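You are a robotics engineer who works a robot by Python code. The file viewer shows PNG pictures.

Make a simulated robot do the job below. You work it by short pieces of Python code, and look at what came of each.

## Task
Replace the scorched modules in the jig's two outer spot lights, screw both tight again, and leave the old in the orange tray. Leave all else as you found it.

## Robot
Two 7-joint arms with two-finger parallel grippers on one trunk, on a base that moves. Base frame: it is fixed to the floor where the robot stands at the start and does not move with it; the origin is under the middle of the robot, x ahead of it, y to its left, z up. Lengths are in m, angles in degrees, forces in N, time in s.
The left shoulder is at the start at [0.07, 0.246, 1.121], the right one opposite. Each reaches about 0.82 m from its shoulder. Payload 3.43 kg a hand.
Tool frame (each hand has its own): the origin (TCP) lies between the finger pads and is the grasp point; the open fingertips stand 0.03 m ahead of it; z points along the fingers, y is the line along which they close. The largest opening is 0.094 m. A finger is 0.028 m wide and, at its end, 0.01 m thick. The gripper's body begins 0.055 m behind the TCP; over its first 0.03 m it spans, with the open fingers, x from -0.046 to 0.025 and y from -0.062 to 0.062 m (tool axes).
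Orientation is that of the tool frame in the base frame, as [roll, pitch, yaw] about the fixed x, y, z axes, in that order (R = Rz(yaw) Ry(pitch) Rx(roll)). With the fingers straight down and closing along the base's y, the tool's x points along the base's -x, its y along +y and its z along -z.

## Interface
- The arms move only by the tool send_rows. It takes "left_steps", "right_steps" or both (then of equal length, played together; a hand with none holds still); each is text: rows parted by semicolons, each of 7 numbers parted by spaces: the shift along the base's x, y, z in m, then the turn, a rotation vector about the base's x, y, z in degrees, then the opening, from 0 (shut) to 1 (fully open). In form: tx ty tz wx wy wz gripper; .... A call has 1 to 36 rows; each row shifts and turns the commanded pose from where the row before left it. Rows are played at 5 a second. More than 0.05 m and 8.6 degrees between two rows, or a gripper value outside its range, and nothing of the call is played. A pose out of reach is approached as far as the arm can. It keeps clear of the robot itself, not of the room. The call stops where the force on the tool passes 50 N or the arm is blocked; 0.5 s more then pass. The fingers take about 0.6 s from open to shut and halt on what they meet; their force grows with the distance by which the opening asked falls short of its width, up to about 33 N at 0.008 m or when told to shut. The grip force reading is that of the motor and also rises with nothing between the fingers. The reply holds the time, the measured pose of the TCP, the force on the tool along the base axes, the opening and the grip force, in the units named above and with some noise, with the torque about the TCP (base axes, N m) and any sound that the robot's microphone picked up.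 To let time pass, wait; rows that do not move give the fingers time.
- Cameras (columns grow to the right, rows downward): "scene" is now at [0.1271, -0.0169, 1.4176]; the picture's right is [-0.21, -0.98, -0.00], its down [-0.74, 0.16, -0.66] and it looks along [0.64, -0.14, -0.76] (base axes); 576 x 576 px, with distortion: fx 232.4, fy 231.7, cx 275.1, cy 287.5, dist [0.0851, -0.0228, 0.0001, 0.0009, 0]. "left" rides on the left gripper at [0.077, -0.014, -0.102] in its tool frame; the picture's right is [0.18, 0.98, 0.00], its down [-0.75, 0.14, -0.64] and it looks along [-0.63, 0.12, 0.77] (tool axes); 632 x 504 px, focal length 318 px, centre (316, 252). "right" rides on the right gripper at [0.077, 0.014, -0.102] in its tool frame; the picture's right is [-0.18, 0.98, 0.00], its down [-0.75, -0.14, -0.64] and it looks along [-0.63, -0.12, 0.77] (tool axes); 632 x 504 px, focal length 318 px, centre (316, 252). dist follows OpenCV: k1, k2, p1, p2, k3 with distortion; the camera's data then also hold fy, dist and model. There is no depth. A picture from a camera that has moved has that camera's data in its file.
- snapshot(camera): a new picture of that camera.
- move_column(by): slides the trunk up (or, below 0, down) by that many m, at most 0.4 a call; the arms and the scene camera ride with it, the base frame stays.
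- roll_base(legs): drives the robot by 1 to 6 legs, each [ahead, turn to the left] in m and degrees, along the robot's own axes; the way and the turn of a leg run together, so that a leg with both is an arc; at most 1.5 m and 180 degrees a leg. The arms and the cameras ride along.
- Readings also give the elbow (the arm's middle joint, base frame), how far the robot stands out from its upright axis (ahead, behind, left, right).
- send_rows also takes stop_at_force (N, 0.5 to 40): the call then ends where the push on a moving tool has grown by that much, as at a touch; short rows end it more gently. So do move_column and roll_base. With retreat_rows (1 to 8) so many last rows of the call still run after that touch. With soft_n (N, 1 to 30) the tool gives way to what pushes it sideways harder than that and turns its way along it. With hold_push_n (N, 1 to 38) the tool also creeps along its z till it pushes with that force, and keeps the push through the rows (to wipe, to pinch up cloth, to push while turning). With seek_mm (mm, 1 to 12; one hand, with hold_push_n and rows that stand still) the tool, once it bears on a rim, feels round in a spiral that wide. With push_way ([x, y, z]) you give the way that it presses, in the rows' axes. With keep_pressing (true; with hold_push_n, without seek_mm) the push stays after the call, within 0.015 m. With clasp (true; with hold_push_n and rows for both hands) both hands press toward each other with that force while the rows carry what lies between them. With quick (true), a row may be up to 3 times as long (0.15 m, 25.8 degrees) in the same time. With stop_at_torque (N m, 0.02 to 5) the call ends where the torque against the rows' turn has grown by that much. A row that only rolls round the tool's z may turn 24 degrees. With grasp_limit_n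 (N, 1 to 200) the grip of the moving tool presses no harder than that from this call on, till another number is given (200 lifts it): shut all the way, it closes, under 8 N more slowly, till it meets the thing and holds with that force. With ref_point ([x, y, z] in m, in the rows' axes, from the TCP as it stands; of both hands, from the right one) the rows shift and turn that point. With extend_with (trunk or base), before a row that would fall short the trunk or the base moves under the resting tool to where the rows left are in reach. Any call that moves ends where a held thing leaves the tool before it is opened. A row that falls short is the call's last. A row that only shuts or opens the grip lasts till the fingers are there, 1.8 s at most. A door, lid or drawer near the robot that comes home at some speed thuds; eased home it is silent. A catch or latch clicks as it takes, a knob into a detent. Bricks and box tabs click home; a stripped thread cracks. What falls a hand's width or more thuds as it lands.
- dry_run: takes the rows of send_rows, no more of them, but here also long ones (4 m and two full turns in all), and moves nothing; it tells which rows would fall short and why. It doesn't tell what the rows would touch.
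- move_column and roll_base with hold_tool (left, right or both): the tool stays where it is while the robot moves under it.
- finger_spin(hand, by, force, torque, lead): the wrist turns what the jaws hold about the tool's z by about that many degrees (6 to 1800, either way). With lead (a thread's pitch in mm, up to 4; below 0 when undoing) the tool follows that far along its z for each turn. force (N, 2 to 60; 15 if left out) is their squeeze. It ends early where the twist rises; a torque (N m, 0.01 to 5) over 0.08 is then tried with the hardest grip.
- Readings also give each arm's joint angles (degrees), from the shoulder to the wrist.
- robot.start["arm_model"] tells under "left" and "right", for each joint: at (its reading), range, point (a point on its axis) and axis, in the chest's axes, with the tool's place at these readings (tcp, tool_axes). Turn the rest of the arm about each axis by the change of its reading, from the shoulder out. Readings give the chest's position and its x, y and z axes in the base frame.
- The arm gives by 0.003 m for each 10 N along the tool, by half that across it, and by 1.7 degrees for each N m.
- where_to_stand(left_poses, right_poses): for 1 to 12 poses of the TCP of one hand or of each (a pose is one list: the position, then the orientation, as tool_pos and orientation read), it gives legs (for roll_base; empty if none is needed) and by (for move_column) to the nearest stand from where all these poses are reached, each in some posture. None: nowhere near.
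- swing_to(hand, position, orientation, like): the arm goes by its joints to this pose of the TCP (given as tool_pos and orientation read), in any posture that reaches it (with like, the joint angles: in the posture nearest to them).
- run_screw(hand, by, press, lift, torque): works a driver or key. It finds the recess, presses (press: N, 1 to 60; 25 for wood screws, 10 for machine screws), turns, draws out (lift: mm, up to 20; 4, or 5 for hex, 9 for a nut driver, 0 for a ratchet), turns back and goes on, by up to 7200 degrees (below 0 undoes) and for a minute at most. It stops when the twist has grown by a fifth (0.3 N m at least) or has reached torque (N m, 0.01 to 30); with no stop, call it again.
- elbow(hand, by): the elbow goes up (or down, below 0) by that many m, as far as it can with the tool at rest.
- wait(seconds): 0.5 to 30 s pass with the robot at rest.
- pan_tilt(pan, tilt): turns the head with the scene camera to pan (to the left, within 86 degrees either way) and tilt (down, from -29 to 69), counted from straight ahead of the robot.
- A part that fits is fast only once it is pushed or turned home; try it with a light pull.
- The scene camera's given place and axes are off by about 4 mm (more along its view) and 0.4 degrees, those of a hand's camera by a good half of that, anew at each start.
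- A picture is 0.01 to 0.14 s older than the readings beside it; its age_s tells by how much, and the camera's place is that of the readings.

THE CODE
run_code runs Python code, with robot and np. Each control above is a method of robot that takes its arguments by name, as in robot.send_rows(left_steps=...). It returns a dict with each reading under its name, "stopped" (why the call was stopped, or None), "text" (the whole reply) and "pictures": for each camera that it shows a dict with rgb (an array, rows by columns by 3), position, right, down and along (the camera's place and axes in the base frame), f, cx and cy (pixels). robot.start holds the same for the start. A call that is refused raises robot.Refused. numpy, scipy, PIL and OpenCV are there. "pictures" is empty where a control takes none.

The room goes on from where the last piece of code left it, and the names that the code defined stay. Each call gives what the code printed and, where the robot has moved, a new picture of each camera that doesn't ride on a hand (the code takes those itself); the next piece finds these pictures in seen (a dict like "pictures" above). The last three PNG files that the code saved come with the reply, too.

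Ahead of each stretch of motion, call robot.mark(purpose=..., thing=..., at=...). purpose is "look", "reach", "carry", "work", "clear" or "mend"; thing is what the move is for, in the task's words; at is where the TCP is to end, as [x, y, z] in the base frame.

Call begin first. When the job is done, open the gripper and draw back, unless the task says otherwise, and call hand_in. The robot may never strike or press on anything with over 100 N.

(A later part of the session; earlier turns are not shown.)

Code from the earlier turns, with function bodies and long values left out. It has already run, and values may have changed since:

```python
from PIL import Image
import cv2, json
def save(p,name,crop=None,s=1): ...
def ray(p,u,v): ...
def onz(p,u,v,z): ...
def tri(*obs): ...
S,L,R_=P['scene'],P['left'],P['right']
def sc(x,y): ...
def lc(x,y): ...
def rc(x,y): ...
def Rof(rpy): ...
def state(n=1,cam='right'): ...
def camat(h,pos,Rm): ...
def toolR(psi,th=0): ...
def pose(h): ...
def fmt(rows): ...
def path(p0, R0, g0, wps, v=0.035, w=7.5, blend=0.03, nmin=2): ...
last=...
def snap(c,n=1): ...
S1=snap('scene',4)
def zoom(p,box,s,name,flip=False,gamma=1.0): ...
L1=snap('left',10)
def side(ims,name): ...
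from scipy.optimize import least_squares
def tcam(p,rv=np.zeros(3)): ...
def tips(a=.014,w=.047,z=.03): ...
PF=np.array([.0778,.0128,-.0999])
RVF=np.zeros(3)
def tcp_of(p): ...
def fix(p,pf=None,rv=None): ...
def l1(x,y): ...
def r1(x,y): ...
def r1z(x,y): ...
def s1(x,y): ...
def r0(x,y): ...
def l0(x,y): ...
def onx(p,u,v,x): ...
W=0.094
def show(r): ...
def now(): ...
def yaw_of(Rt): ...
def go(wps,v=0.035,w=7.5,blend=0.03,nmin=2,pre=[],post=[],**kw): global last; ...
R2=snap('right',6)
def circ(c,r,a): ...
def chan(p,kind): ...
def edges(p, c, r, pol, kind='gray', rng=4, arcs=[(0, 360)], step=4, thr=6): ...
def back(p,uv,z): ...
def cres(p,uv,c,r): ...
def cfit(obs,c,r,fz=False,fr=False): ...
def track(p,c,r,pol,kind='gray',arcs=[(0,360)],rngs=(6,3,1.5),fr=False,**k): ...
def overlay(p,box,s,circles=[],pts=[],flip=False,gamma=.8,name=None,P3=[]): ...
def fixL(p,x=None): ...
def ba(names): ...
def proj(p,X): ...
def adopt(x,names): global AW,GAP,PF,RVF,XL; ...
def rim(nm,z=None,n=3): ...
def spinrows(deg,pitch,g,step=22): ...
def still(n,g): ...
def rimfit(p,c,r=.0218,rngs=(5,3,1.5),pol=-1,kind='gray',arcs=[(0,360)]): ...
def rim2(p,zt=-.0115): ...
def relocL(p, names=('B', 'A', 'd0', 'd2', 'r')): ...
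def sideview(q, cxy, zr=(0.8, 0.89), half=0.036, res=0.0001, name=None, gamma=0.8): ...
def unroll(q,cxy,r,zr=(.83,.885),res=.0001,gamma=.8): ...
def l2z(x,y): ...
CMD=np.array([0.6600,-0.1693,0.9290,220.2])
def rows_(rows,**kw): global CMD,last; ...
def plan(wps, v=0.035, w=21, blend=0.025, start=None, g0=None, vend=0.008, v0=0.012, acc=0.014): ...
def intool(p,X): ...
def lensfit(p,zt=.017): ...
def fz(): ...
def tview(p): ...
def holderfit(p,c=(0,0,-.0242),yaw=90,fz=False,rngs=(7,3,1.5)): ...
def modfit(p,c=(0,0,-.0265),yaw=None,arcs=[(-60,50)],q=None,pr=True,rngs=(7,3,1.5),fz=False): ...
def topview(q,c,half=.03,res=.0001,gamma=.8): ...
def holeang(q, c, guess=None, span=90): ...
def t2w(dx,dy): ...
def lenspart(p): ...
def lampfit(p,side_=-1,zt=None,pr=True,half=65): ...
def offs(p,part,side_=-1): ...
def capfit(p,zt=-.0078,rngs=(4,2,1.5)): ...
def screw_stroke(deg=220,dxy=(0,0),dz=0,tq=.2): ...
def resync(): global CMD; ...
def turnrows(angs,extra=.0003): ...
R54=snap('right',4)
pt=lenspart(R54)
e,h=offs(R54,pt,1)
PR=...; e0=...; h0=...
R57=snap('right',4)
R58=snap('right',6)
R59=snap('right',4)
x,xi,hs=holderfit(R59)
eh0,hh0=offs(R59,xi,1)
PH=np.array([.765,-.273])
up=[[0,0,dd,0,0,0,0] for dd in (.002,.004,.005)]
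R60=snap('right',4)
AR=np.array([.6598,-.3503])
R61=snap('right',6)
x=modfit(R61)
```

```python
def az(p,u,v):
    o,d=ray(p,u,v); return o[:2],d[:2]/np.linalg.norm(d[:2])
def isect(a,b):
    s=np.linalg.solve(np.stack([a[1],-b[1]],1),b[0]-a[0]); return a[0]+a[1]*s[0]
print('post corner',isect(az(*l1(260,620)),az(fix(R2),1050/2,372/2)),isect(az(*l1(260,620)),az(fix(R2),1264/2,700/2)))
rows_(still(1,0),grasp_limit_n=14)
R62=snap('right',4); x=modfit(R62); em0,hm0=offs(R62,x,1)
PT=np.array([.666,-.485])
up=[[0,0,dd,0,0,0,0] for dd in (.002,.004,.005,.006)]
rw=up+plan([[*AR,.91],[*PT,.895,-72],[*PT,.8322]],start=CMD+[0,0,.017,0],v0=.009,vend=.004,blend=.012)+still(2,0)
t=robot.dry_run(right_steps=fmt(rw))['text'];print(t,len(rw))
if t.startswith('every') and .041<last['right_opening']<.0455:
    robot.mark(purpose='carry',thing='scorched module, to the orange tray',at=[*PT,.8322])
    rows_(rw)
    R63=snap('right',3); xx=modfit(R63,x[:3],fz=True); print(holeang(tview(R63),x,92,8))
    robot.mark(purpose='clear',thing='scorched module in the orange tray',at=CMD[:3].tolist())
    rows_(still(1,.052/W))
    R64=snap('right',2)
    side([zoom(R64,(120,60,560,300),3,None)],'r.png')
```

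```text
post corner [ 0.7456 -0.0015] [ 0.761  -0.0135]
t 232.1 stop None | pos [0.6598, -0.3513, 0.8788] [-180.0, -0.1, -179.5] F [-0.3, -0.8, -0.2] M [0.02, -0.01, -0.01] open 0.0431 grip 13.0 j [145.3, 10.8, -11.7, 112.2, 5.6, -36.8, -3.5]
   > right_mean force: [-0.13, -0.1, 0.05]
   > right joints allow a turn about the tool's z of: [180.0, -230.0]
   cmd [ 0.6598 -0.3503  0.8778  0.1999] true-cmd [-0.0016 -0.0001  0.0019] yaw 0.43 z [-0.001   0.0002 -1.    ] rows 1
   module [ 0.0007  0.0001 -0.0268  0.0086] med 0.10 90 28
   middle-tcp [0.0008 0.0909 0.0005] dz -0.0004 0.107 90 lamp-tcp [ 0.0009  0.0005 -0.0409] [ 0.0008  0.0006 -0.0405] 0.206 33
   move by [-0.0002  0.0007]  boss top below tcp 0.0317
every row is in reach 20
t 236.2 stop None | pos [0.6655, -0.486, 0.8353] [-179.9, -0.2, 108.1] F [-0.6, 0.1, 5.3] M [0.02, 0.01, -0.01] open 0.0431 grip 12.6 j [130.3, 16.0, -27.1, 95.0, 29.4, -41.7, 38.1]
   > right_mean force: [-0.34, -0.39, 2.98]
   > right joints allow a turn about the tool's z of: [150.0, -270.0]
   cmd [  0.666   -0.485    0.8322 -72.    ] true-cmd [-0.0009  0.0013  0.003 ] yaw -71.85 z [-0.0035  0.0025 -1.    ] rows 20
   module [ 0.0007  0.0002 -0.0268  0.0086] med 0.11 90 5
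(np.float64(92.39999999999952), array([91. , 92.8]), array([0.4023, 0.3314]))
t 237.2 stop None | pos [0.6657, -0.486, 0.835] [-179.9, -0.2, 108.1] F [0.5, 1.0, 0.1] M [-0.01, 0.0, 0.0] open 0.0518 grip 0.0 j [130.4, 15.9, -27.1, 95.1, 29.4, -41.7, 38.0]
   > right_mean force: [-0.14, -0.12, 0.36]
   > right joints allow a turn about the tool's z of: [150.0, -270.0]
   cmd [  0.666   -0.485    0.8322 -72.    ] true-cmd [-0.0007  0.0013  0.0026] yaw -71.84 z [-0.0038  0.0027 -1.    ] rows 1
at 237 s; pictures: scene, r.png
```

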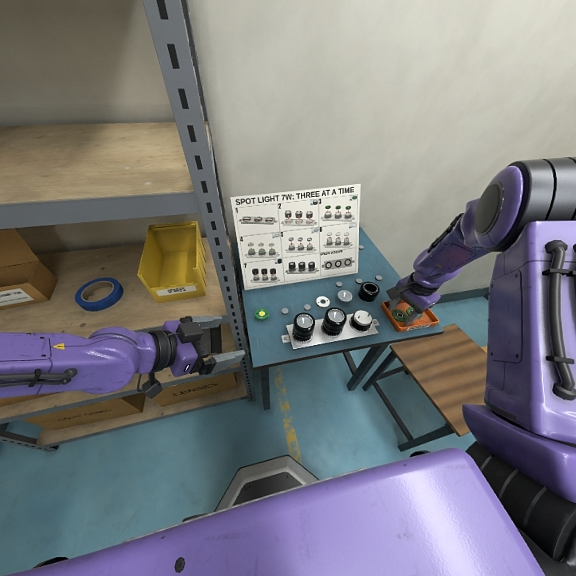

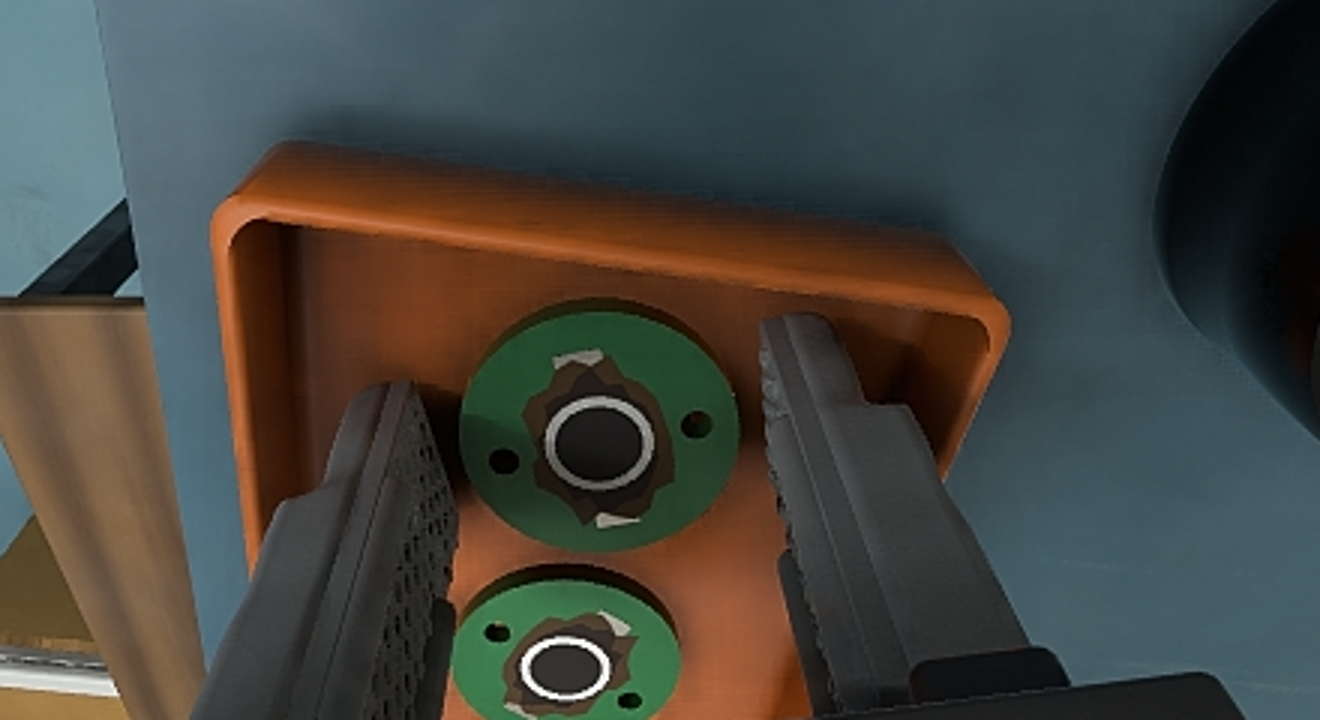

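```python
def plane_view(q,o,ex,ez,ar,zr,res=.0004):
    a=np.arange(*ar,res); z=np.arange(zr[1],zr[0],-res)
    X=np.array(o)+a[None,:,None]*np.array(ex)+z[:,None,None]*np.array(ez)
    uv=proj(q,X.reshape(-1,3)).reshape(len(z),len(a),2).astype(np.float32)-.5
    im=cv2.remap(q['rgb'],uv[...,0],uv[...,1],cv2.INTER_CUBIC)
    for rr in np.arange(-.1,.101,.02):
        u=int(round((rr-ar[0])/res))
        if 0<=u<len(a): im[::6,u]=(255,0,0); cv2.putText(im,'%d'%round(rr*1000),(u-10,15),0,.4,(255,0,0),1)
    return Image.fromarray(im)
side([plane_view(S,[.4975,-.0196,1.06],[0,-1,0],[0,0,1],(-.1,.1),(-.05,.3)),plane_view(fixL(L),[.745,0,0],[0,-1,0],[0,0,1],(-.1,.1),(.55,.9)),plane_view(S1,[.745,0,0],[0,-1,0],[0,0,1],(-.1,.1),(.8,1.15))],'a.png')
c=tcam(PF,RVF)
print('housing',[onx(c,u/2,v/2,.025) for u,v in [(232,665),(1047,570),(147,822),(1160,725)]])
print('purple',[onx(c,u/2,v/2,.025) for u,v in [(62,1005),(1264,905)]])
for n,(u,v) in dict(a=(1064,298),b=(1264,435),c=(1050,372),d=(1264,570),e=(1035,450),f=(1264,700)).items():
    o,d=az(fix(R2),u/2,v/2); print(n,'y at x=.745',o[1]+d[1]*(.745-o[0])/d[0],'at .785',o[1]+d[1]*(.785-o[0])/d[0])
o,d=az(fixL(L1),560-260/3,320-620/3); print('left',[(xx,o[1]+d[1]*(xx-o[0])/d[0]) for xx in (.735,.745,.755)])
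zoom(R2,(470,100,632,400),3,'b.png',False,.7)
```

```text
housing [array([ 0.025 , -0.0457, -0.0559]), array([ 0.025 ,  0.0465, -0.0558]), array([ 0.025 , -0.0451, -0.0742]), array([ 0.025 ,  0.047 , -0.0734])]
purple [array([ 0.025 , -0.0434, -0.0886]), array([ 0.025 ,  0.0458, -0.0864])]
a y at x=.745 0.034378951972257626 at .785 0.07970017641857424
b y at x=.745 0.041701990262732025 at .785 0.08876686200203882
c y at x=.745 -0.0021202536903499047 at .785 0.03451035101242647
d y at x=.745 0.0014155980892617548 at .785 0.038888104491767606
e y at x=.745 -0.031218514154705335 at .785 -0.0015163319286206345
f y at x=.745 -0.02590496233205805 at .785 0.0050623997120502195
left [(0.735, np.float64(0.009459348552411012)), (0.745, np.float64(0.001700942429662372)), (0.755, np.float64(-0.00605746369308624))]
at 237 s; pictures: a.png, b.png
```

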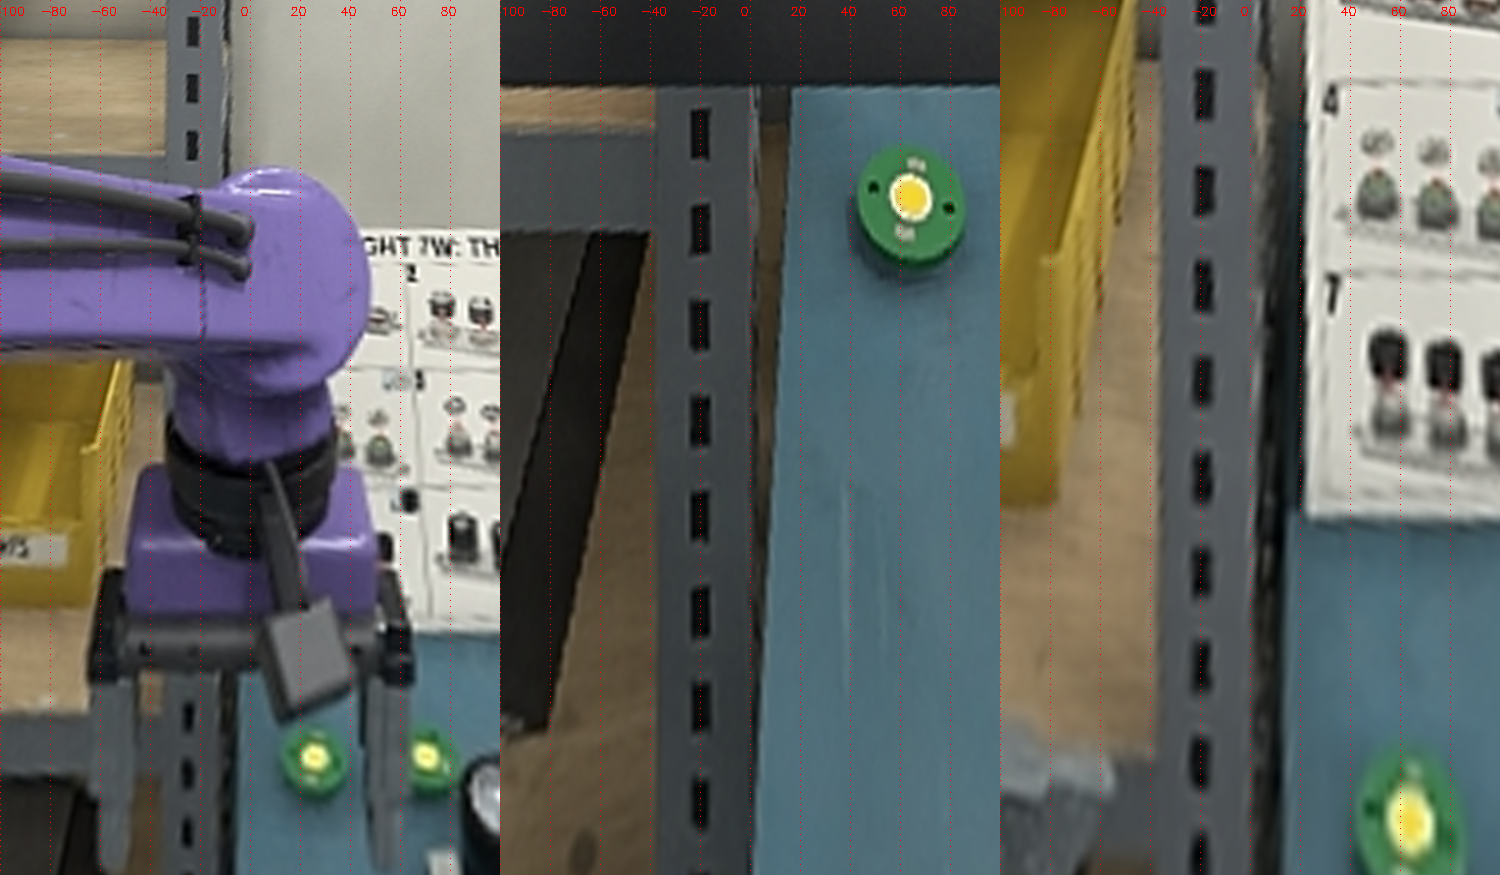

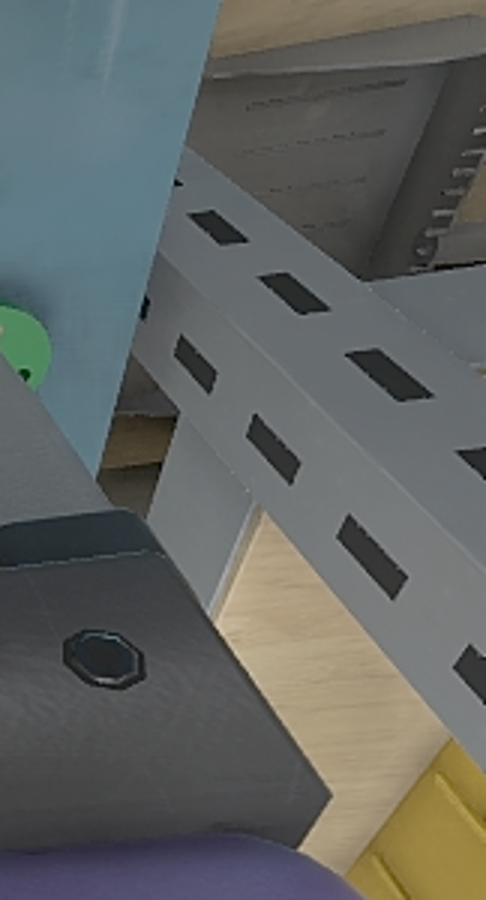

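```python
PA=np.array([.7562,-.0657])
rw=plan([[*PT,.925,-68],[.745,-.2,.925,-12,.054/W],[.7562,-.077,.865,-3]],v=.045,v0=.008,vend=.006,blend=.03)
t=robot.dry_run(right_steps=fmt(rw+[[0,.012,-.01,0,0,0,.57],[0,0,-.018,0,0,0,.57]]))['text'];print(t,len(rw))
if t.startswith('every'):
    robot.mark(purpose='reach',thing='new module for the right spot light',at=[*PA,.838])
    rows_(rw); print(last['right_elbow'])
    R65=snap('right',4); x=modfit(R65,[*t2w(0,0)+[-.0006,.0113],-.0538]); print(holeang(tview(R65),x,78,8))
    S65=snap('scene',6)
    side([overlay(tview(R65),(220,70,460,290),3.5,circles=[np.r_[x[:3],.022]]),plane_view(S65,[.745,-.04,0],[0,-1,0],[0,0,1],(-.1,.1),(.8,1.15))],'r.png')
```

```text
every row is in reach 15
t 240.6 stop None | pos [0.756, -0.0774, 0.8664] [-179.7, 0.1, 177.1] F [-0.5, 0.2, 0.1] M [0.0, 0.03, -0.02] open 0.0549 grip 0.0 j [127.9, -12.8, 14.8, 82.0, 7.7, -52.5, 40.3]
   > right joints allow a turn about the tool's z of: [30.0, -260.0]
   cmd [ 0.7562 -0.077   0.865  -3.    ] true-cmd [-0.0002  0.0004  0.0029] yaw -3.18 z [ 0.0007 -0.006  -1.    ] rows 15
[0.5164, -0.1751, 1.2697]
   module [-0.001   0.0115 -0.0538  0.0086] med 0.09 90 28
(np.float64(78.6999999999995), array([76.9, 79.2]), array([0.4398, 0.4614]))
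at 241 s; pictures: scene, r.png
```

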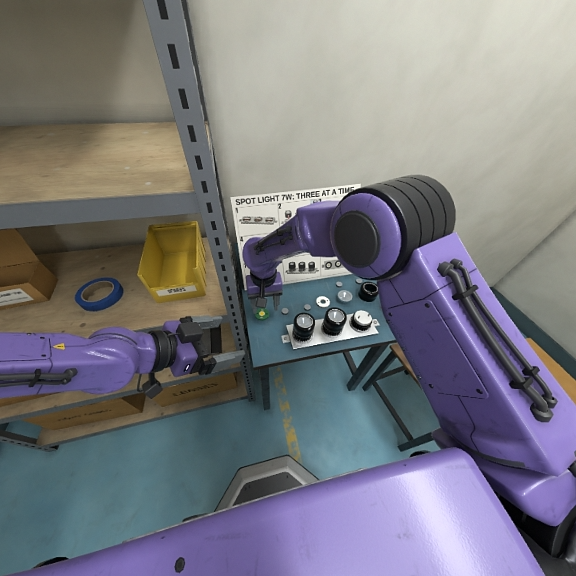

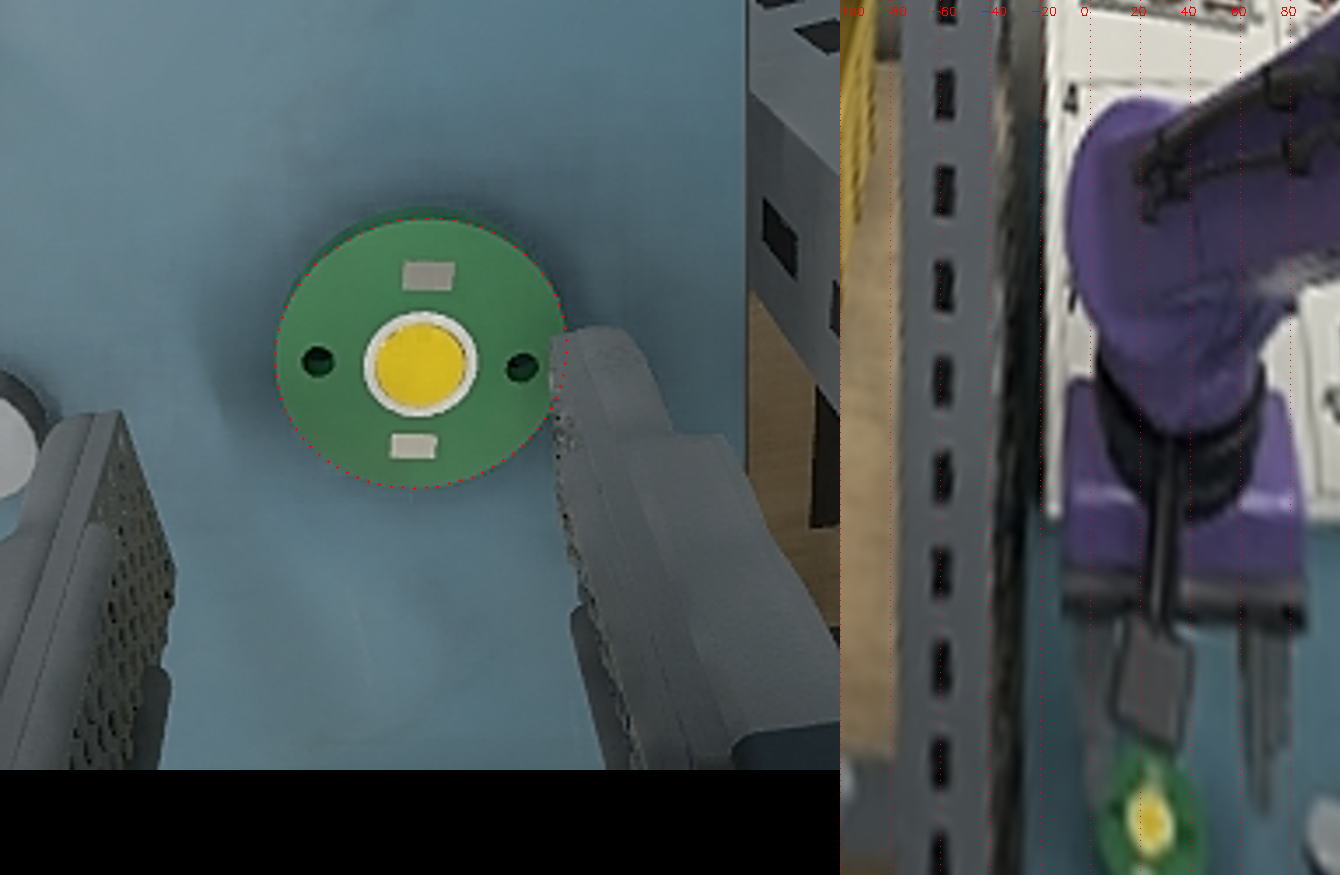

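```python
tg=CMD[:2]+t2w(-.001,.0113)
rows_(plan([[*tg,.853],[*tg,.8376]],v0=.008,vend=.004,acc=.006,blend=.008)+still(1,.054/W))
R66=snap('right',4); x=modfit(R66); print(holeang(tview(R66),x,78,8))
```

```text
t 241.8 stop None | pos [0.7554, -0.0657, 0.8388] [-179.8, 0.2, 177.1] F [-0.3, -0.2, -0.4] M [0.02, 0.01, 0.0] open 0.0549 grip 0.1 j [123.3, -12.8, 16.3, 79.4, 3.1, -50.7, 43.4]
   > right joints allow a turn about the tool's z of: [40.0, -260.0]
   cmd [ 0.7558 -0.0657  0.8376 -3.    ] true-cmd [-0.0013  0.0009  0.0018] yaw -3.19 z [ 0.0003 -0.0043 -1.    ] rows 5
   module [-0.0001 -0.0005 -0.027   0.0085] med 0.11 90 28
(np.float64(77.99999999999955), array([77.8, 78. ]), array([0.4626, 0.4469]))
at 242 s; pictures: scene
```

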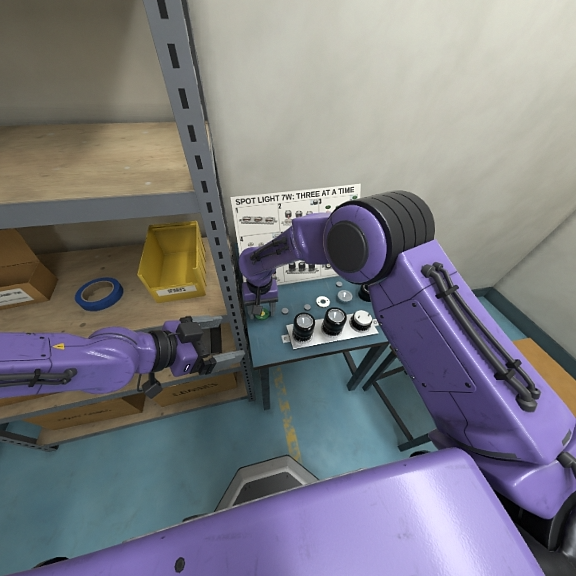

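```python
rows_([[0,-.0003,-.0007,0,0,0,.054/W]]+still(1,.054/W)+still(1,0),grasp_limit_n=18)
R67=snap('right',4); x=modfit(R67); ha=holeang(tview(R67),x,78,8); print(ha)
if .041<last['right_opening']<.0455:
    AR=np.array([.6603,-.3500]); yw=.2+92.4-ha[1].mean()
    rw=plan([[*CMD[:2],.858],[.752,-.14,.905,0],[.735,-.27,.925,yw-3],[*AR,.922,yw],[*AR,.8945]],v=.04,v0=.005,vend=.004,blend=.025)+still(1,0)
    t=robot.dry_run(right_steps=fmt(rw))['text'];print(t,len(rw))
    robot.mark(purpose='carry',thing='new module, onto the pins of the right spot light',at=[*AR,.878])
    rows_(rw)
    R68=snap('right',6); x=modfit(R68); ha=holeang(tview(R68),x,78,8); print(ha); e,h=offs(R68,x,1)
    q,xx,y,uv,uv2=lampfit.dbg
    overlay(q,(220,60,632,320),3.2,circles=[xx,y],pts=[uv,uv2],name='r.png')
```

```text
t 243.3 stop None | pos [0.7561, -0.0667, 0.8369] [-179.7, 0.2, 177.1] F [0.5, 0.2, 0.0] M [-0.05, 0.01, 0.02] open 0.0429 grip 15.6 j [123.1, -12.9, 16.2, 79.4, 3.1, -50.6, 43.3]
   > right_mean force: [0.5, -0.07, 0.15]
   > right joints allow a turn about the tool's z of: [40.0, -260.0]
   cmd [ 0.7558 -0.066   0.8369 -3.    ] true-cmd [-0.0011  0.0027  0.0016] yaw -3.04 z [-0.0002 -0.0051 -1.    ] rows 3
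   module [-0.0003  0.0001 -0.0252  0.0086] med 0.12 90 28
(np.float64(77.59999999999957), array([77.6, 79.1]), array([0.4409, 0.3821]))
every row is in reach 14
t 246.4 stop None | pos [0.6587, -0.3501, 0.8948] [179.7, 0.0, -165.9] F [-0.4, -0.3, 0.1] M [-0.01, 0.0, -0.01] open 0.0429 grip 15.9 j [149.9, 24.4, -4.8, 112.5, -19.1, -44.0, 5.2]
   > right joints allow a turn about the tool's z of: [220.0, -220.0]
   cmd [ 0.6603 -0.35    0.8945 14.25  ] true-cmd [-0.0002  0.0013  0.0017] yaw 14.15 z [-0.0031  0.0039 -1.    ] rows 14
   module [-0.0002  0.0001 -0.0254  0.0086] med 0.10 90 28
(np.float64(76.9999999999996), array([76.7, 78.3]), array([0.3459, 0.3125]))
   middle-tcp [ 0.0007  0.0895 -0.016 ] dz -0.0004 0.101 90 lamp-tcp [ 0.0008 -0.0005 -0.0574] [ 0.0007 -0.0006 -0.057 ] 0.194 33
   move by [ 0.0005 -0.0006]  boss top below tcp 0.0482
at 246 s; pictures: scene, r.png
```

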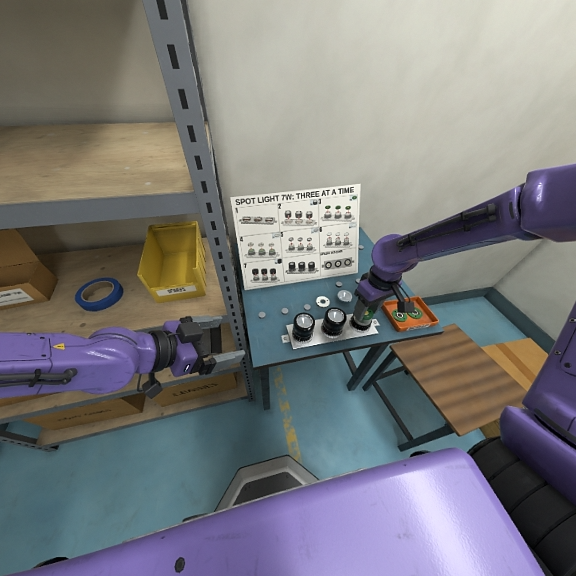

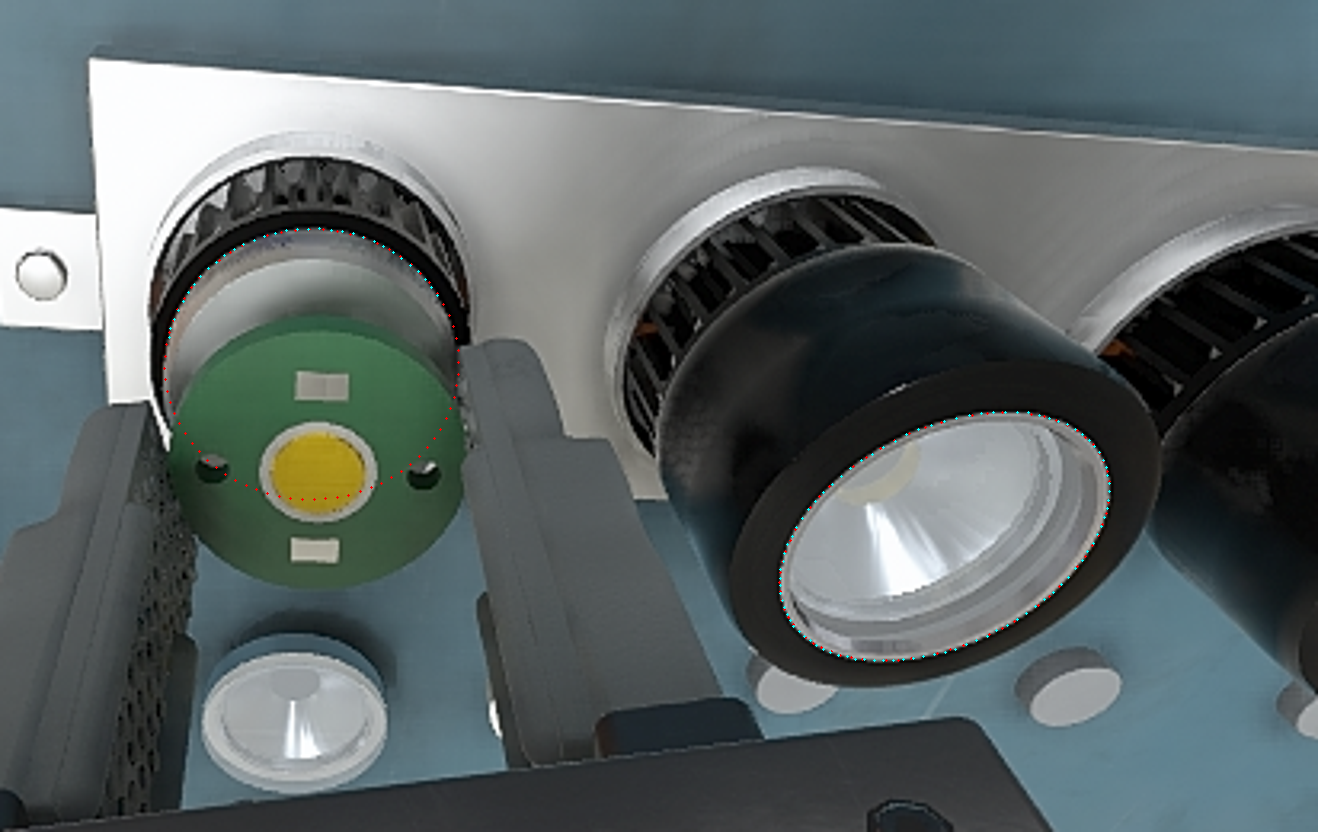

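```python
rows_([[.0004,-.0005,-.0022,0,0,.7,0],[0,0,-.002,0,0,0,0]]+still(1,0))
R69=snap('right',4); e,h=offs(R69,[-.0003,.0001,-.0253],1)
if np.hypot(*e)<.0009:
    d=h-.0300+.0009
    rows_([[*(e*.6),-.0012,0,0,0,0],[0,0,-.0015,0,0,0,0]]+[[0,0,-(d-.0027)/6,0,0,0,0]]*6+still(3,0),stop_at_force=8)
    R70=snap('right',4); x=modfit(R70); e,h=offs(R70,x,1)
    zoom(R70,(260,130,380,255),7,'r.png')
```

```text
t 247.2 stop None | pos [0.6603, -0.3498, 0.8917] [-179.9, 0.5, -164.9] F [-0.1, -0.9, -0.6] M [-0.01, 0.02, -0.02] open 0.0429 grip 15.7 j [149.5, 24.5, -4.8, 112.6, -20.1, -42.8, 4.4]
   > right joints allow a turn about the tool's z of: [220.0, -220.0]
   cmd [ 0.6607 -0.3505  0.8903 14.95  ] true-cmd [-0.0006  0.0027  0.0021] yaw 15.12 z [ 0.0053  0.0023 -1.    ] rows 3
   middle-tcp [-0.0006  0.0896 -0.0121] dz -0.0003 0.1 90 lamp-tcp [-0.0004 -0.0002 -0.0535] [-0.0005 -0.0002 -0.0532] 0.118 33
   move by [-0.0008 -0.0002]  boss top below tcp 0.0443
t 249.6 stop None | pos [0.6592, -0.3532, 0.8779] [-179.9, 0.5, -164.8] F [0.3, -0.4, 2.9] M [-0.02, 0.08, -0.03] open 0.0429 grip 15.9 j [147.1, 24.5, -4.7, 112.2, -21.0, -40.6, 4.0]
   > right_mean force: [-0.28, -1.05, 3.85]
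   > right joints allow a turn about the tool's z of: [220.0, -210.0]
   cmd [ 0.6602 -0.3506  0.8751 14.95  ] true-cmd [0.0001 0.0014 0.0034] yaw 15.05 z [ 0.0057  0.0013 -1.    ] rows 11
   module [-0.0001  0.0001 -0.0255  0.0086] med 0.11 90 28
   middle-tcp [0.0004 0.0905 0.0015] dz -0.0006 0.102 77 lamp-tcp [ 0.0004  0.0004 -0.0399] [ 0.0001  0.0004 -0.0393] 0.21 33
   move by [-0.0002  0.0004]  boss top below tcp 0.0307
at 250 s; pictures: scene, r.png
```

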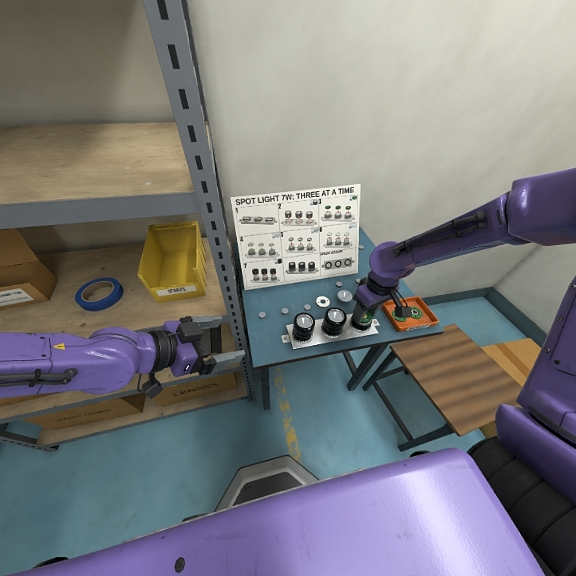

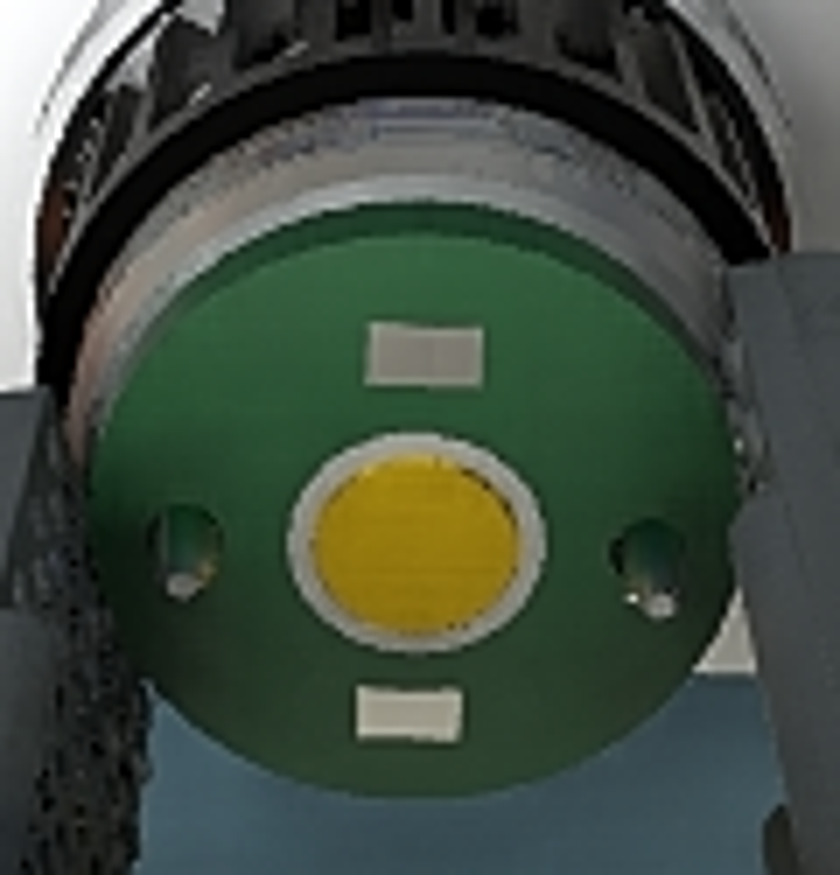

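```python
robot.mark(purpose='clear',thing='new module in the right spot light',at=CMD[:3].tolist())
rows_([[0,0,.0012,0,0,0,.054/W]]+still(1,.054/W))
R71=snap('right',4); x=modfit(R71); e,h=offs(R71,x,1)
PH2=PH+[.0006,-.0001]
robot.mark(purpose='reach',thing='holder of the right spot light',at=[*PH2,.8302])
rows_(plan([[*CMD[:2],.923],[*PH2,.92,.2],[*PH2,.8302]],v0=.008,vend=.004,blend=.02)+still(1,.054/W))
R72=snap('right',4); x,xi,hs=holderfit(R72)
if np.abs(xi[:2]).max()<.0015 and -.026<xi[2]<-.0228:
    rows_(still(1,0),grasp_limit_n=16)
    AR=np.array([.6603-xi[0],-.3503])
    robot.mark(purpose='carry',thing='holder, onto the pins of the right spot light',at=[*AR,.883])
    rows_(plan([[*CMD[:2],.925],[*AR,.925,0.2],[*AR,.8935]],v0=.008,vend=.004,blend=.02)+still(1,0))
    R73=snap('right',4); x,xi,hs=holderfit(R73); e,h=offs(R73,xi,1)
    side([zoom(R71,(260,130,380,255),6,None),zoom(R73,(260,130,380,255),6,None)],'r.png')
```

```text
t 250.3 stop None | pos [0.6599, -0.3512, 0.877] [-180.0, 0.3, -164.8] F [0.6, -0.4, 0.6] M [-0.02, -0.01, 0.0] open 0.0539 grip 0.1 j [147.0, 24.4, -4.7, 112.3, -21.1, -40.4, 4.0]
   > right joints allow a turn about the tool's z of: [220.0, -210.0]
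   cmd [ 0.6602 -0.3506  0.8763 14.95  ] true-cmd [-0.0003  0.0023  0.0006] yaw 15.16 z [ 0.0024  0.0005 -1.    ] rows 2
   module [-0.0002  0.0002 -0.0246  0.0085] med 0.10 90 28
   middle-tcp [0.0001 0.0907 0.0028] dz -0.0009 0.103 76 lamp-tcp [ 0.0001  0.0005 -0.0386] [-0.0002  0.0004 -0.0377] 0.125 33
   move by [-0.0003  0.0003]  boss top below tcp 0.0294
t 252.7 stop None | pos [0.7644, -0.2739, 0.8311] [-179.9, 0.1, -179.6] F [-0.3, 0.1, 0.2] M [-0.02, 0.0, 0.04] open 0.0539 grip 0.1 j [124.7, 11.5, 6.6, 86.2, -7.0, -46.5, 20.8]
   > right joints allow a turn about the tool's z of: [190.0, -230.0]
   cmd [ 0.7656 -0.2731  0.8302  0.2   ] true-cmd [-0.0011  0.0006  0.0021] yaw 0.42 z [ 0.0024 -0.003  -1.    ] rows 11
   holder outer [ 0.0006  0.0006 -0.0248  0.022 ] 0.098 55 inner [ 0.0007  0.0006 -0.0248  0.0093] 0.102 holes [ 0.0001  0.016  -0.0248  0.0025] [ 0.0012 -0.0149 -0.0248  0.0024] ang 92.19 sep 0.0309
t 253.7 stop None | pos [0.7641, -0.2738, 0.8307] [-179.9, 0.2, -179.6] F [-0.3, -0.6, 0.6] M [0.03, -0.02, 0.0] open 0.0426 grip 15.7 j [124.7, 11.5, 6.6, 86.2, -7.0, -46.4, 20.8]
   > right_mean force: [0.03, -0.13, 0.24]
   > right joints allow a turn about the tool's z of: [190.0, -230.0]
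   cmd [ 0.7656 -0.2731  0.8302  0.2   ] true-cmd [-0.0013  0.0007  0.0017] yaw 0.43 z [ 0.0028 -0.003  -1.    ] rows 1
t 256.2 stop None | pos [0.6587, -0.3512, 0.8946] [-180.0, 0.0, -179.5] F [0.1, -0.8, 0.3] M [-0.03, 0.01, 0.04] open 0.0426 grip 15.4 j [149.5, 20.5, -6.8, 112.7, -13.3, -41.8, 13.6]
   > right joints allow a turn about the tool's z of: [210.0, -230.0]
   cmd [ 0.6596 -0.3503  0.8935  0.2   ] true-cmd [0.0001 0.0007 0.0009] yaw 0.47 z [-0.0029 -0.     -1.    ] rows 11
   holder outer [ 0.0007  0.0002 -0.0243  0.022 ] 0.157 52 inner [ 0.0007  0.0002 -0.0243  0.0093] 0.1 holes [ 0.0001  0.0156 -0.0243  0.0025] [ 0.0013 -0.0153 -0.0243  0.0025] ang 92.21 sep 0.0309
   middle-tcp [ 0.0012  0.0897 -0.0153] dz -0.0015 0.102 90 lamp-tcp [ 0.0014 -0.0004 -0.0567] [ 0.0009 -0.0002 -0.0552] 0.278 33
   move by [ 0.0001 -0.0003]  boss top below tcp 0.0475
at 256 s; pictures: scene, r.png
```

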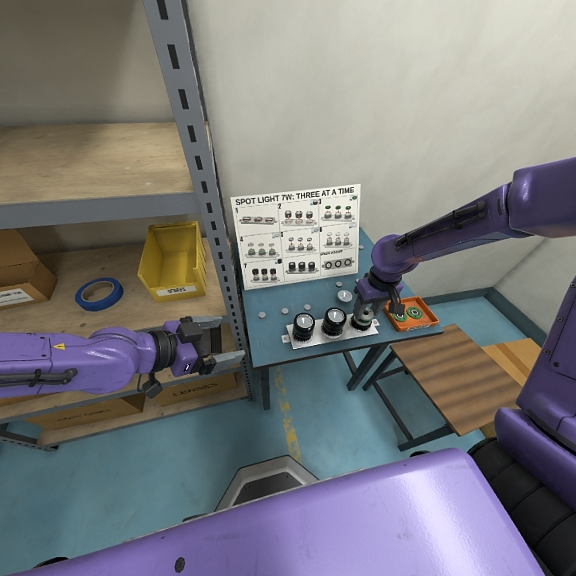

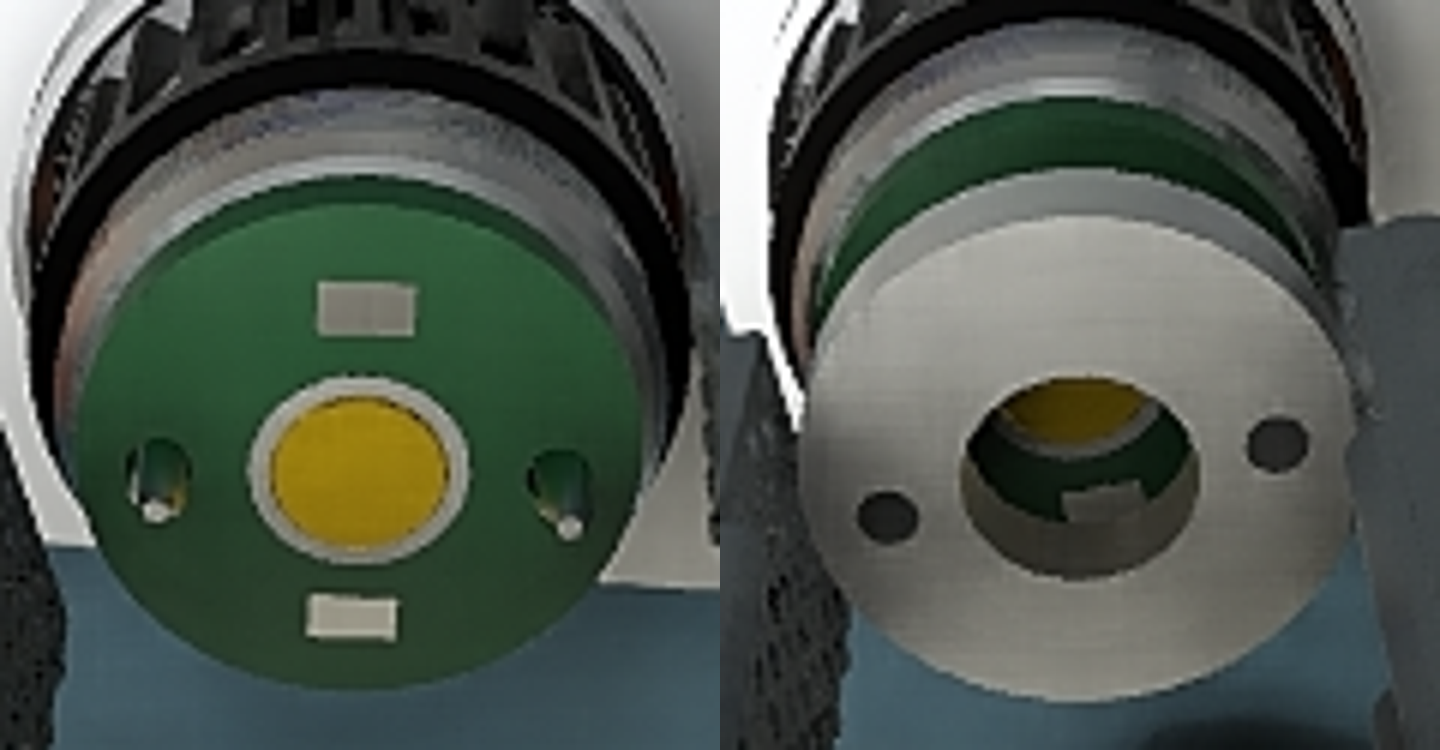

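```python
rows_([[.0001,-.0003,-.001,0,0,0,0]]+[[0,0,-d,0,0,0,0] for d in (.0015,.0015,.002,.002,.0017,.0013)]+still(3,0),stop_at_force=7)
R74=snap('right',4); x,xi,hs=holderfit(R74); e,h=offs(R74,xi,1)
ims=[zoom(R74,(260,130,380,255),6,None)]
if not last['stopped'] and h+xi[2]<.0138:
    robot.mark(purpose='clear',thing='holder in the right spot light',at=CMD[:3].tolist())
    rows_(still(1,.055/W))
    R75=snap('right',4); x,xi,hs=holderfit(R75); e_hold,h=offs(R75,xi,1)
    robot.mark(purpose='reach',thing='reflector and lens of the right spot light',at=[*PR,.8368])
    rows_(plan([[*CMD[:2],.922],[*PR,.915,.2,.058/W],[*PR,.8368]],v0=.008,vend=.004,blend=.02)+still(1,.058/W))
    R76=snap('right',4); pt=lenspart(R76)
    ims.append(zoom(R76,(220,90,420,280),4,None))
side(ims,'r.png')
```

```text
t 258.3 stop None | pos [0.6599, -0.351, 0.8857] [-179.9, 0.1, -179.5] F [-0.2, 0.7, 1.7] M [-0.05, -0.08, 0.02] open 0.0426 grip 15.8 j [147.7, 20.5, -6.7, 112.3, -14.0, -40.1, 13.3]
   > right_mean force: [0.06, -0.42, 2.38]
   > right joints allow a turn about the tool's z of: [210.0, -230.0]
   cmd [ 0.6597 -0.3506  0.8825  0.2   ] true-cmd [-0.001   0.0007  0.0033] yaw 0.40 z [-0.0019 -0.0027 -1.    ] rows 10
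   holder outer [ 0.0007  0.0002 -0.0243  0.022 ] 0.159 54 inner [ 0.0007  0.0002 -0.0243  0.0093] 0.102 holes [ 0.      0.0156 -0.0243  0.0025] [ 0.0013 -0.0153 -0.0243  0.0025] ang 92.28 sep 0.0310
   middle-tcp [ 0.0007  0.0908 -0.0052] dz -0.0000 0.098 90 lamp-tcp [ 0.0009  0.0006 -0.0466] [ 0.0009  0.0006 -0.0466] 0.106 33
   move by [-0.0002  0.0007]  boss top below tcp 0.0374
t 258.9 stop None | pos [0.6596, -0.3509, 0.8826] [-179.9, 0.0, -179.5] F [1.0, 0.4, 0.0] M [0.0, -0.02, 0.0] open 0.0547 grip 0.0 j [147.6, 20.5, -6.7, 112.4, -14.0, -39.9, 13.2]
   > right_mean force: [-0.42, -0.31, 1.2]
   > right joints allow a turn about the tool's z of: [210.0, -230.0]
   cmd [ 0.6597 -0.3506  0.8825  0.2   ] true-cmd [-0.0018  0.0011  0.0011] yaw 0.42 z [-0.0007 -0.002  -1.    ] rows 1
   holder outer [ 0.0004  0.0003 -0.0228  0.022 ] 0.094 55 inner [ 0.0004  0.0003 -0.0228  0.0093] 0.102 holes [-0.0002  0.0158 -0.0228  0.0025] [ 0.0009 -0.0151 -0.0228  0.0025] ang 92.20 sep 0.0309
   middle-tcp [ 0.0005  0.0908 -0.0036] dz -0.0007 0.103 90 lamp-tcp [ 0.0007  0.0007 -0.045 ] [ 0.0004  0.0008 -0.0444] 0.249 33
   move by [-0.0003  0.0007]  boss top below tcp 0.0358
t 261.2 stop None | pos [0.7643, -0.3477, 0.837] [-179.9, 0.1, -179.5] F [-1.3, 0.0, -0.2] M [0.0, 0.0, 0.05] open 0.0577 grip 0.1 j [125.5, 19.4, 2.9, 83.7, -7.4, -49.3, 13.4]
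   > right joints allow a turn about the tool's z of: [190.0, -220.0]
   cmd [ 0.765  -0.347   0.8368  0.2   ] true-cmd [-0.0015  0.0016  0.0014] yaw 0.39 z [-0.0012 -0.0015 -1.    ] rows 10
   lens in tool [-0.0014 -0.0002  0.017 ] r 0.0233 0.083 34 | by r [0.0001 0.     0.0148]
at 261 s; pictures: scene, r.png
```

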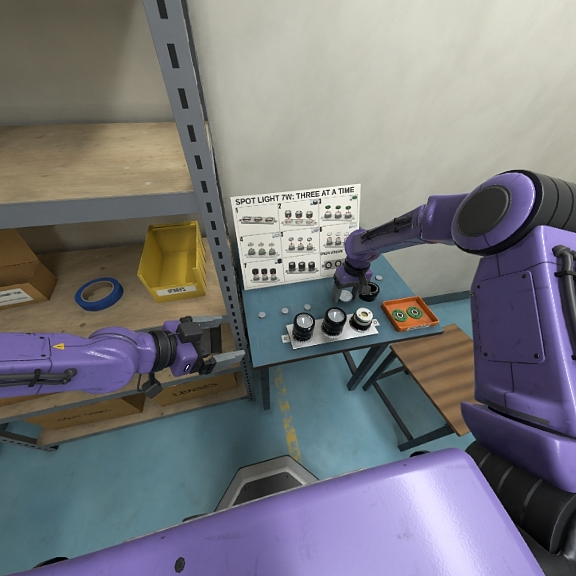

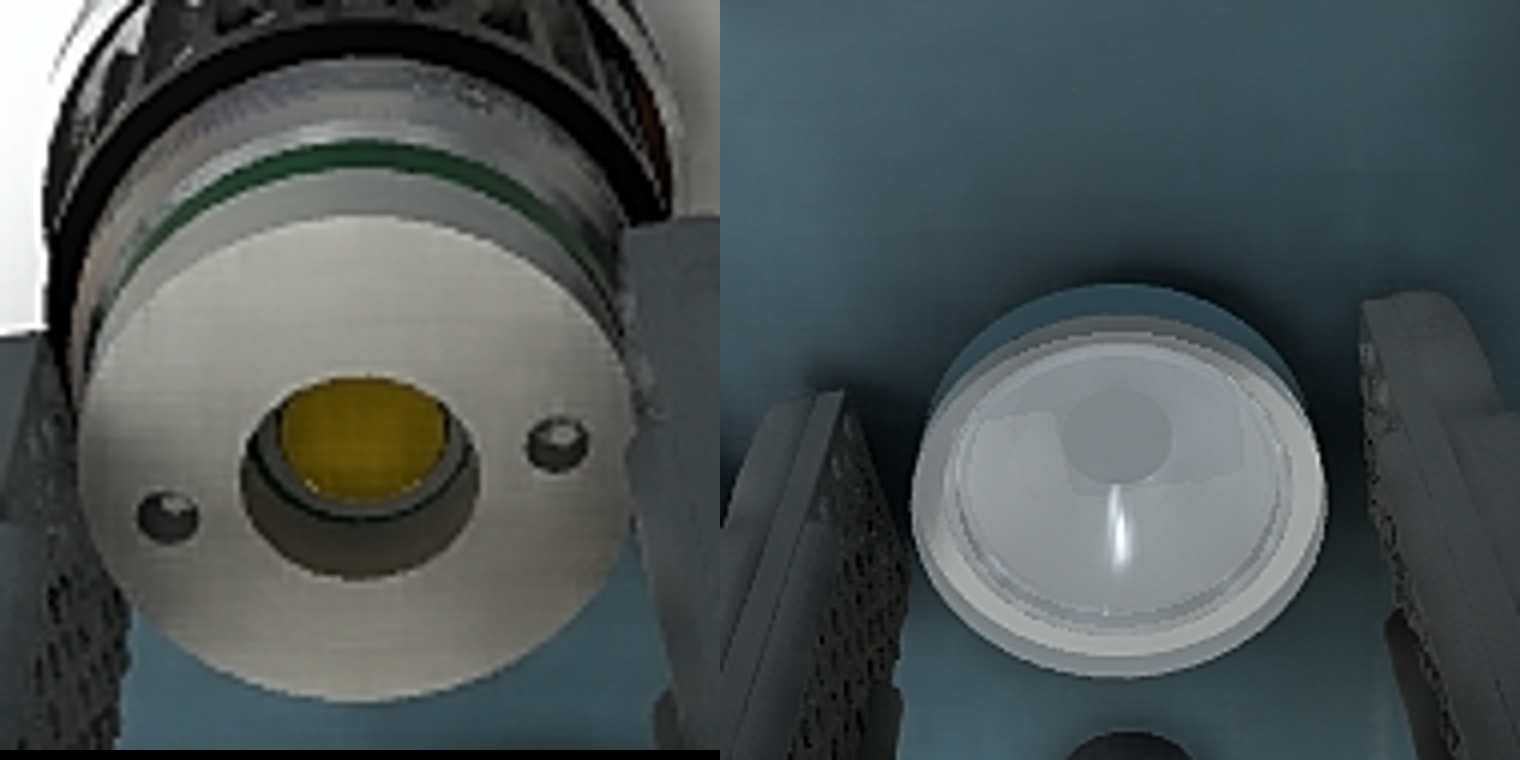

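```python
def lens3(p,c=(0,0,-.0163)):
    q=tview(p); x=np.array(c,float)
    for g in (4,2,1.5):
        a=edges(q,x,.023,-1,'gray',g,arcs=[(-75,55)]); b=edges(q,x-[0,0,.003],.023,-1,'red',min(g,2.5),arcs=[(135,215)],thr=3)
        f=least_squares(lambda y:np.r_[cres(q,a,y,.023),cres(q,b,y-[0,0,.003],.023)],x,x_scale=.001,loss='cauchy',f_scale=.3); x=f.x
    print('   lens3',x,len(a),len(b),'%.2f'%np.median(np.abs(f.fun))); return x
for n in ['R16','R18','R40','R54','R55','R56','R57','R76']: print(n,end=''); lens3(globals()[n])
rows_([[0,0,.0011,0,0,0,.058/W]]+still(1,.058/W)+still(1,0),grasp_limit_n=14)
R77=snap('right',4); lenspart(R77); xl=lens3(R77)
AR=np.array([.6604,-.3505])
robot.mark(purpose='carry',thing='reflector and lens, into the right spot light',at=[*AR,.892])
rows_(plan([[*CMD[:2],.93],[*AR,.93],[*AR,.9015]],v0=.008,vend=.004,blend=.02)+still(1,0))
R78=snap('right',4); xl=lens3(R78); e,h=offs(R78,lenspart(R78),1); print('ref',e0,h0,'holder',e_hold,eh0)
```

```text
R16   lens3 [ 0.0017 -0.0004 -0.0198] 33 20 0.14
R18   lens3 [ 0.0017 -0.0004 -0.0198] 33 20 0.20
R40   lens3 [ 0.0017 -0.0004 -0.0199] 33 20 0.20
R54   lens3 [-0.001   0.0008 -0.0152] 33 18 0.15
R55   lens3 [-0.0011  0.0002 -0.0148] 33 19 0.19
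R56   lens3 [-0.0013  0.0003 -0.0146] 33 20 0.17
R57   lens3 [-0.0012  0.0001 -0.0134] 33 20 0.10
R76   lens3 [-0.0004  0.0001 -0.0147] 33 20 0.10
t 262.6 stop None | pos [0.7641, -0.3472, 0.8396] [-179.9, 0.1, -179.6] F [-0.1, 0.7, 0.6] M [-0.01, 0.01, 0.0] open 0.0457 grip 13.6 j [125.6, 19.4, 2.9, 83.7, -7.3, -49.4, 13.5]
   > right_mean force: [-0.14, -0.1, 0.22]
   > right joints allow a turn about the tool's z of: [190.0, -220.0]
   cmd [ 0.765  -0.347   0.8379  0.2   ] true-cmd [-0.      0.0006  0.0018] yaw 0.34 z [ 0.0008 -0.0011 -1.    ] rows 3
   lens in tool [-0.0002  0.0001  0.017 ] r 0.0230 0.071 34 | by r [0.0001 0.0001 0.0165]
   lens3 [-0.0007  0.0003 -0.016 ] 33 20 0.11
t 264.9 stop None | pos [0.6597, -0.3517, 0.9018] [-180.0, 0.1, -179.6] F [-0.3, -0.4, 0.5] M [0.02, -0.02, -0.02] open 0.0457 grip 13.6 j [150.7, 20.8, -6.8, 112.8, -13.4, -43.0, 14.2]
   > right joints allow a turn about the tool's z of: [200.0, -230.0]
   cmd [ 0.6604 -0.3505  0.9015  0.2   ] true-cmd [-0.0002  0.0006  0.0014] yaw 0.33 z [ 0.0009 -0.0007 -1.    ] rows 10
   lens3 [-0.0006  0.0002 -0.0162] 33 20 0.12
   lens in tool [-0.0001  0.0001  0.017 ] r 0.0230 0.084 34 | by r [0.0002 0.0001 0.0165]
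   middle-tcp [ 0.0008  0.0908 -0.0223] dz -0.0000 0.097 90 lamp-tcp [ 0.001   0.0008 -0.0637] [ 0.001   0.0007 -0.0637] 0.208 33
   move by [0.0003 0.0009]  boss top below tcp 0.0545
ref [-0.0011 -0.0001] 0.045684955269486224 holder [-0.0003  0.0007] [-0.0002  0.0002]
at 265 s; pictures: scene
```

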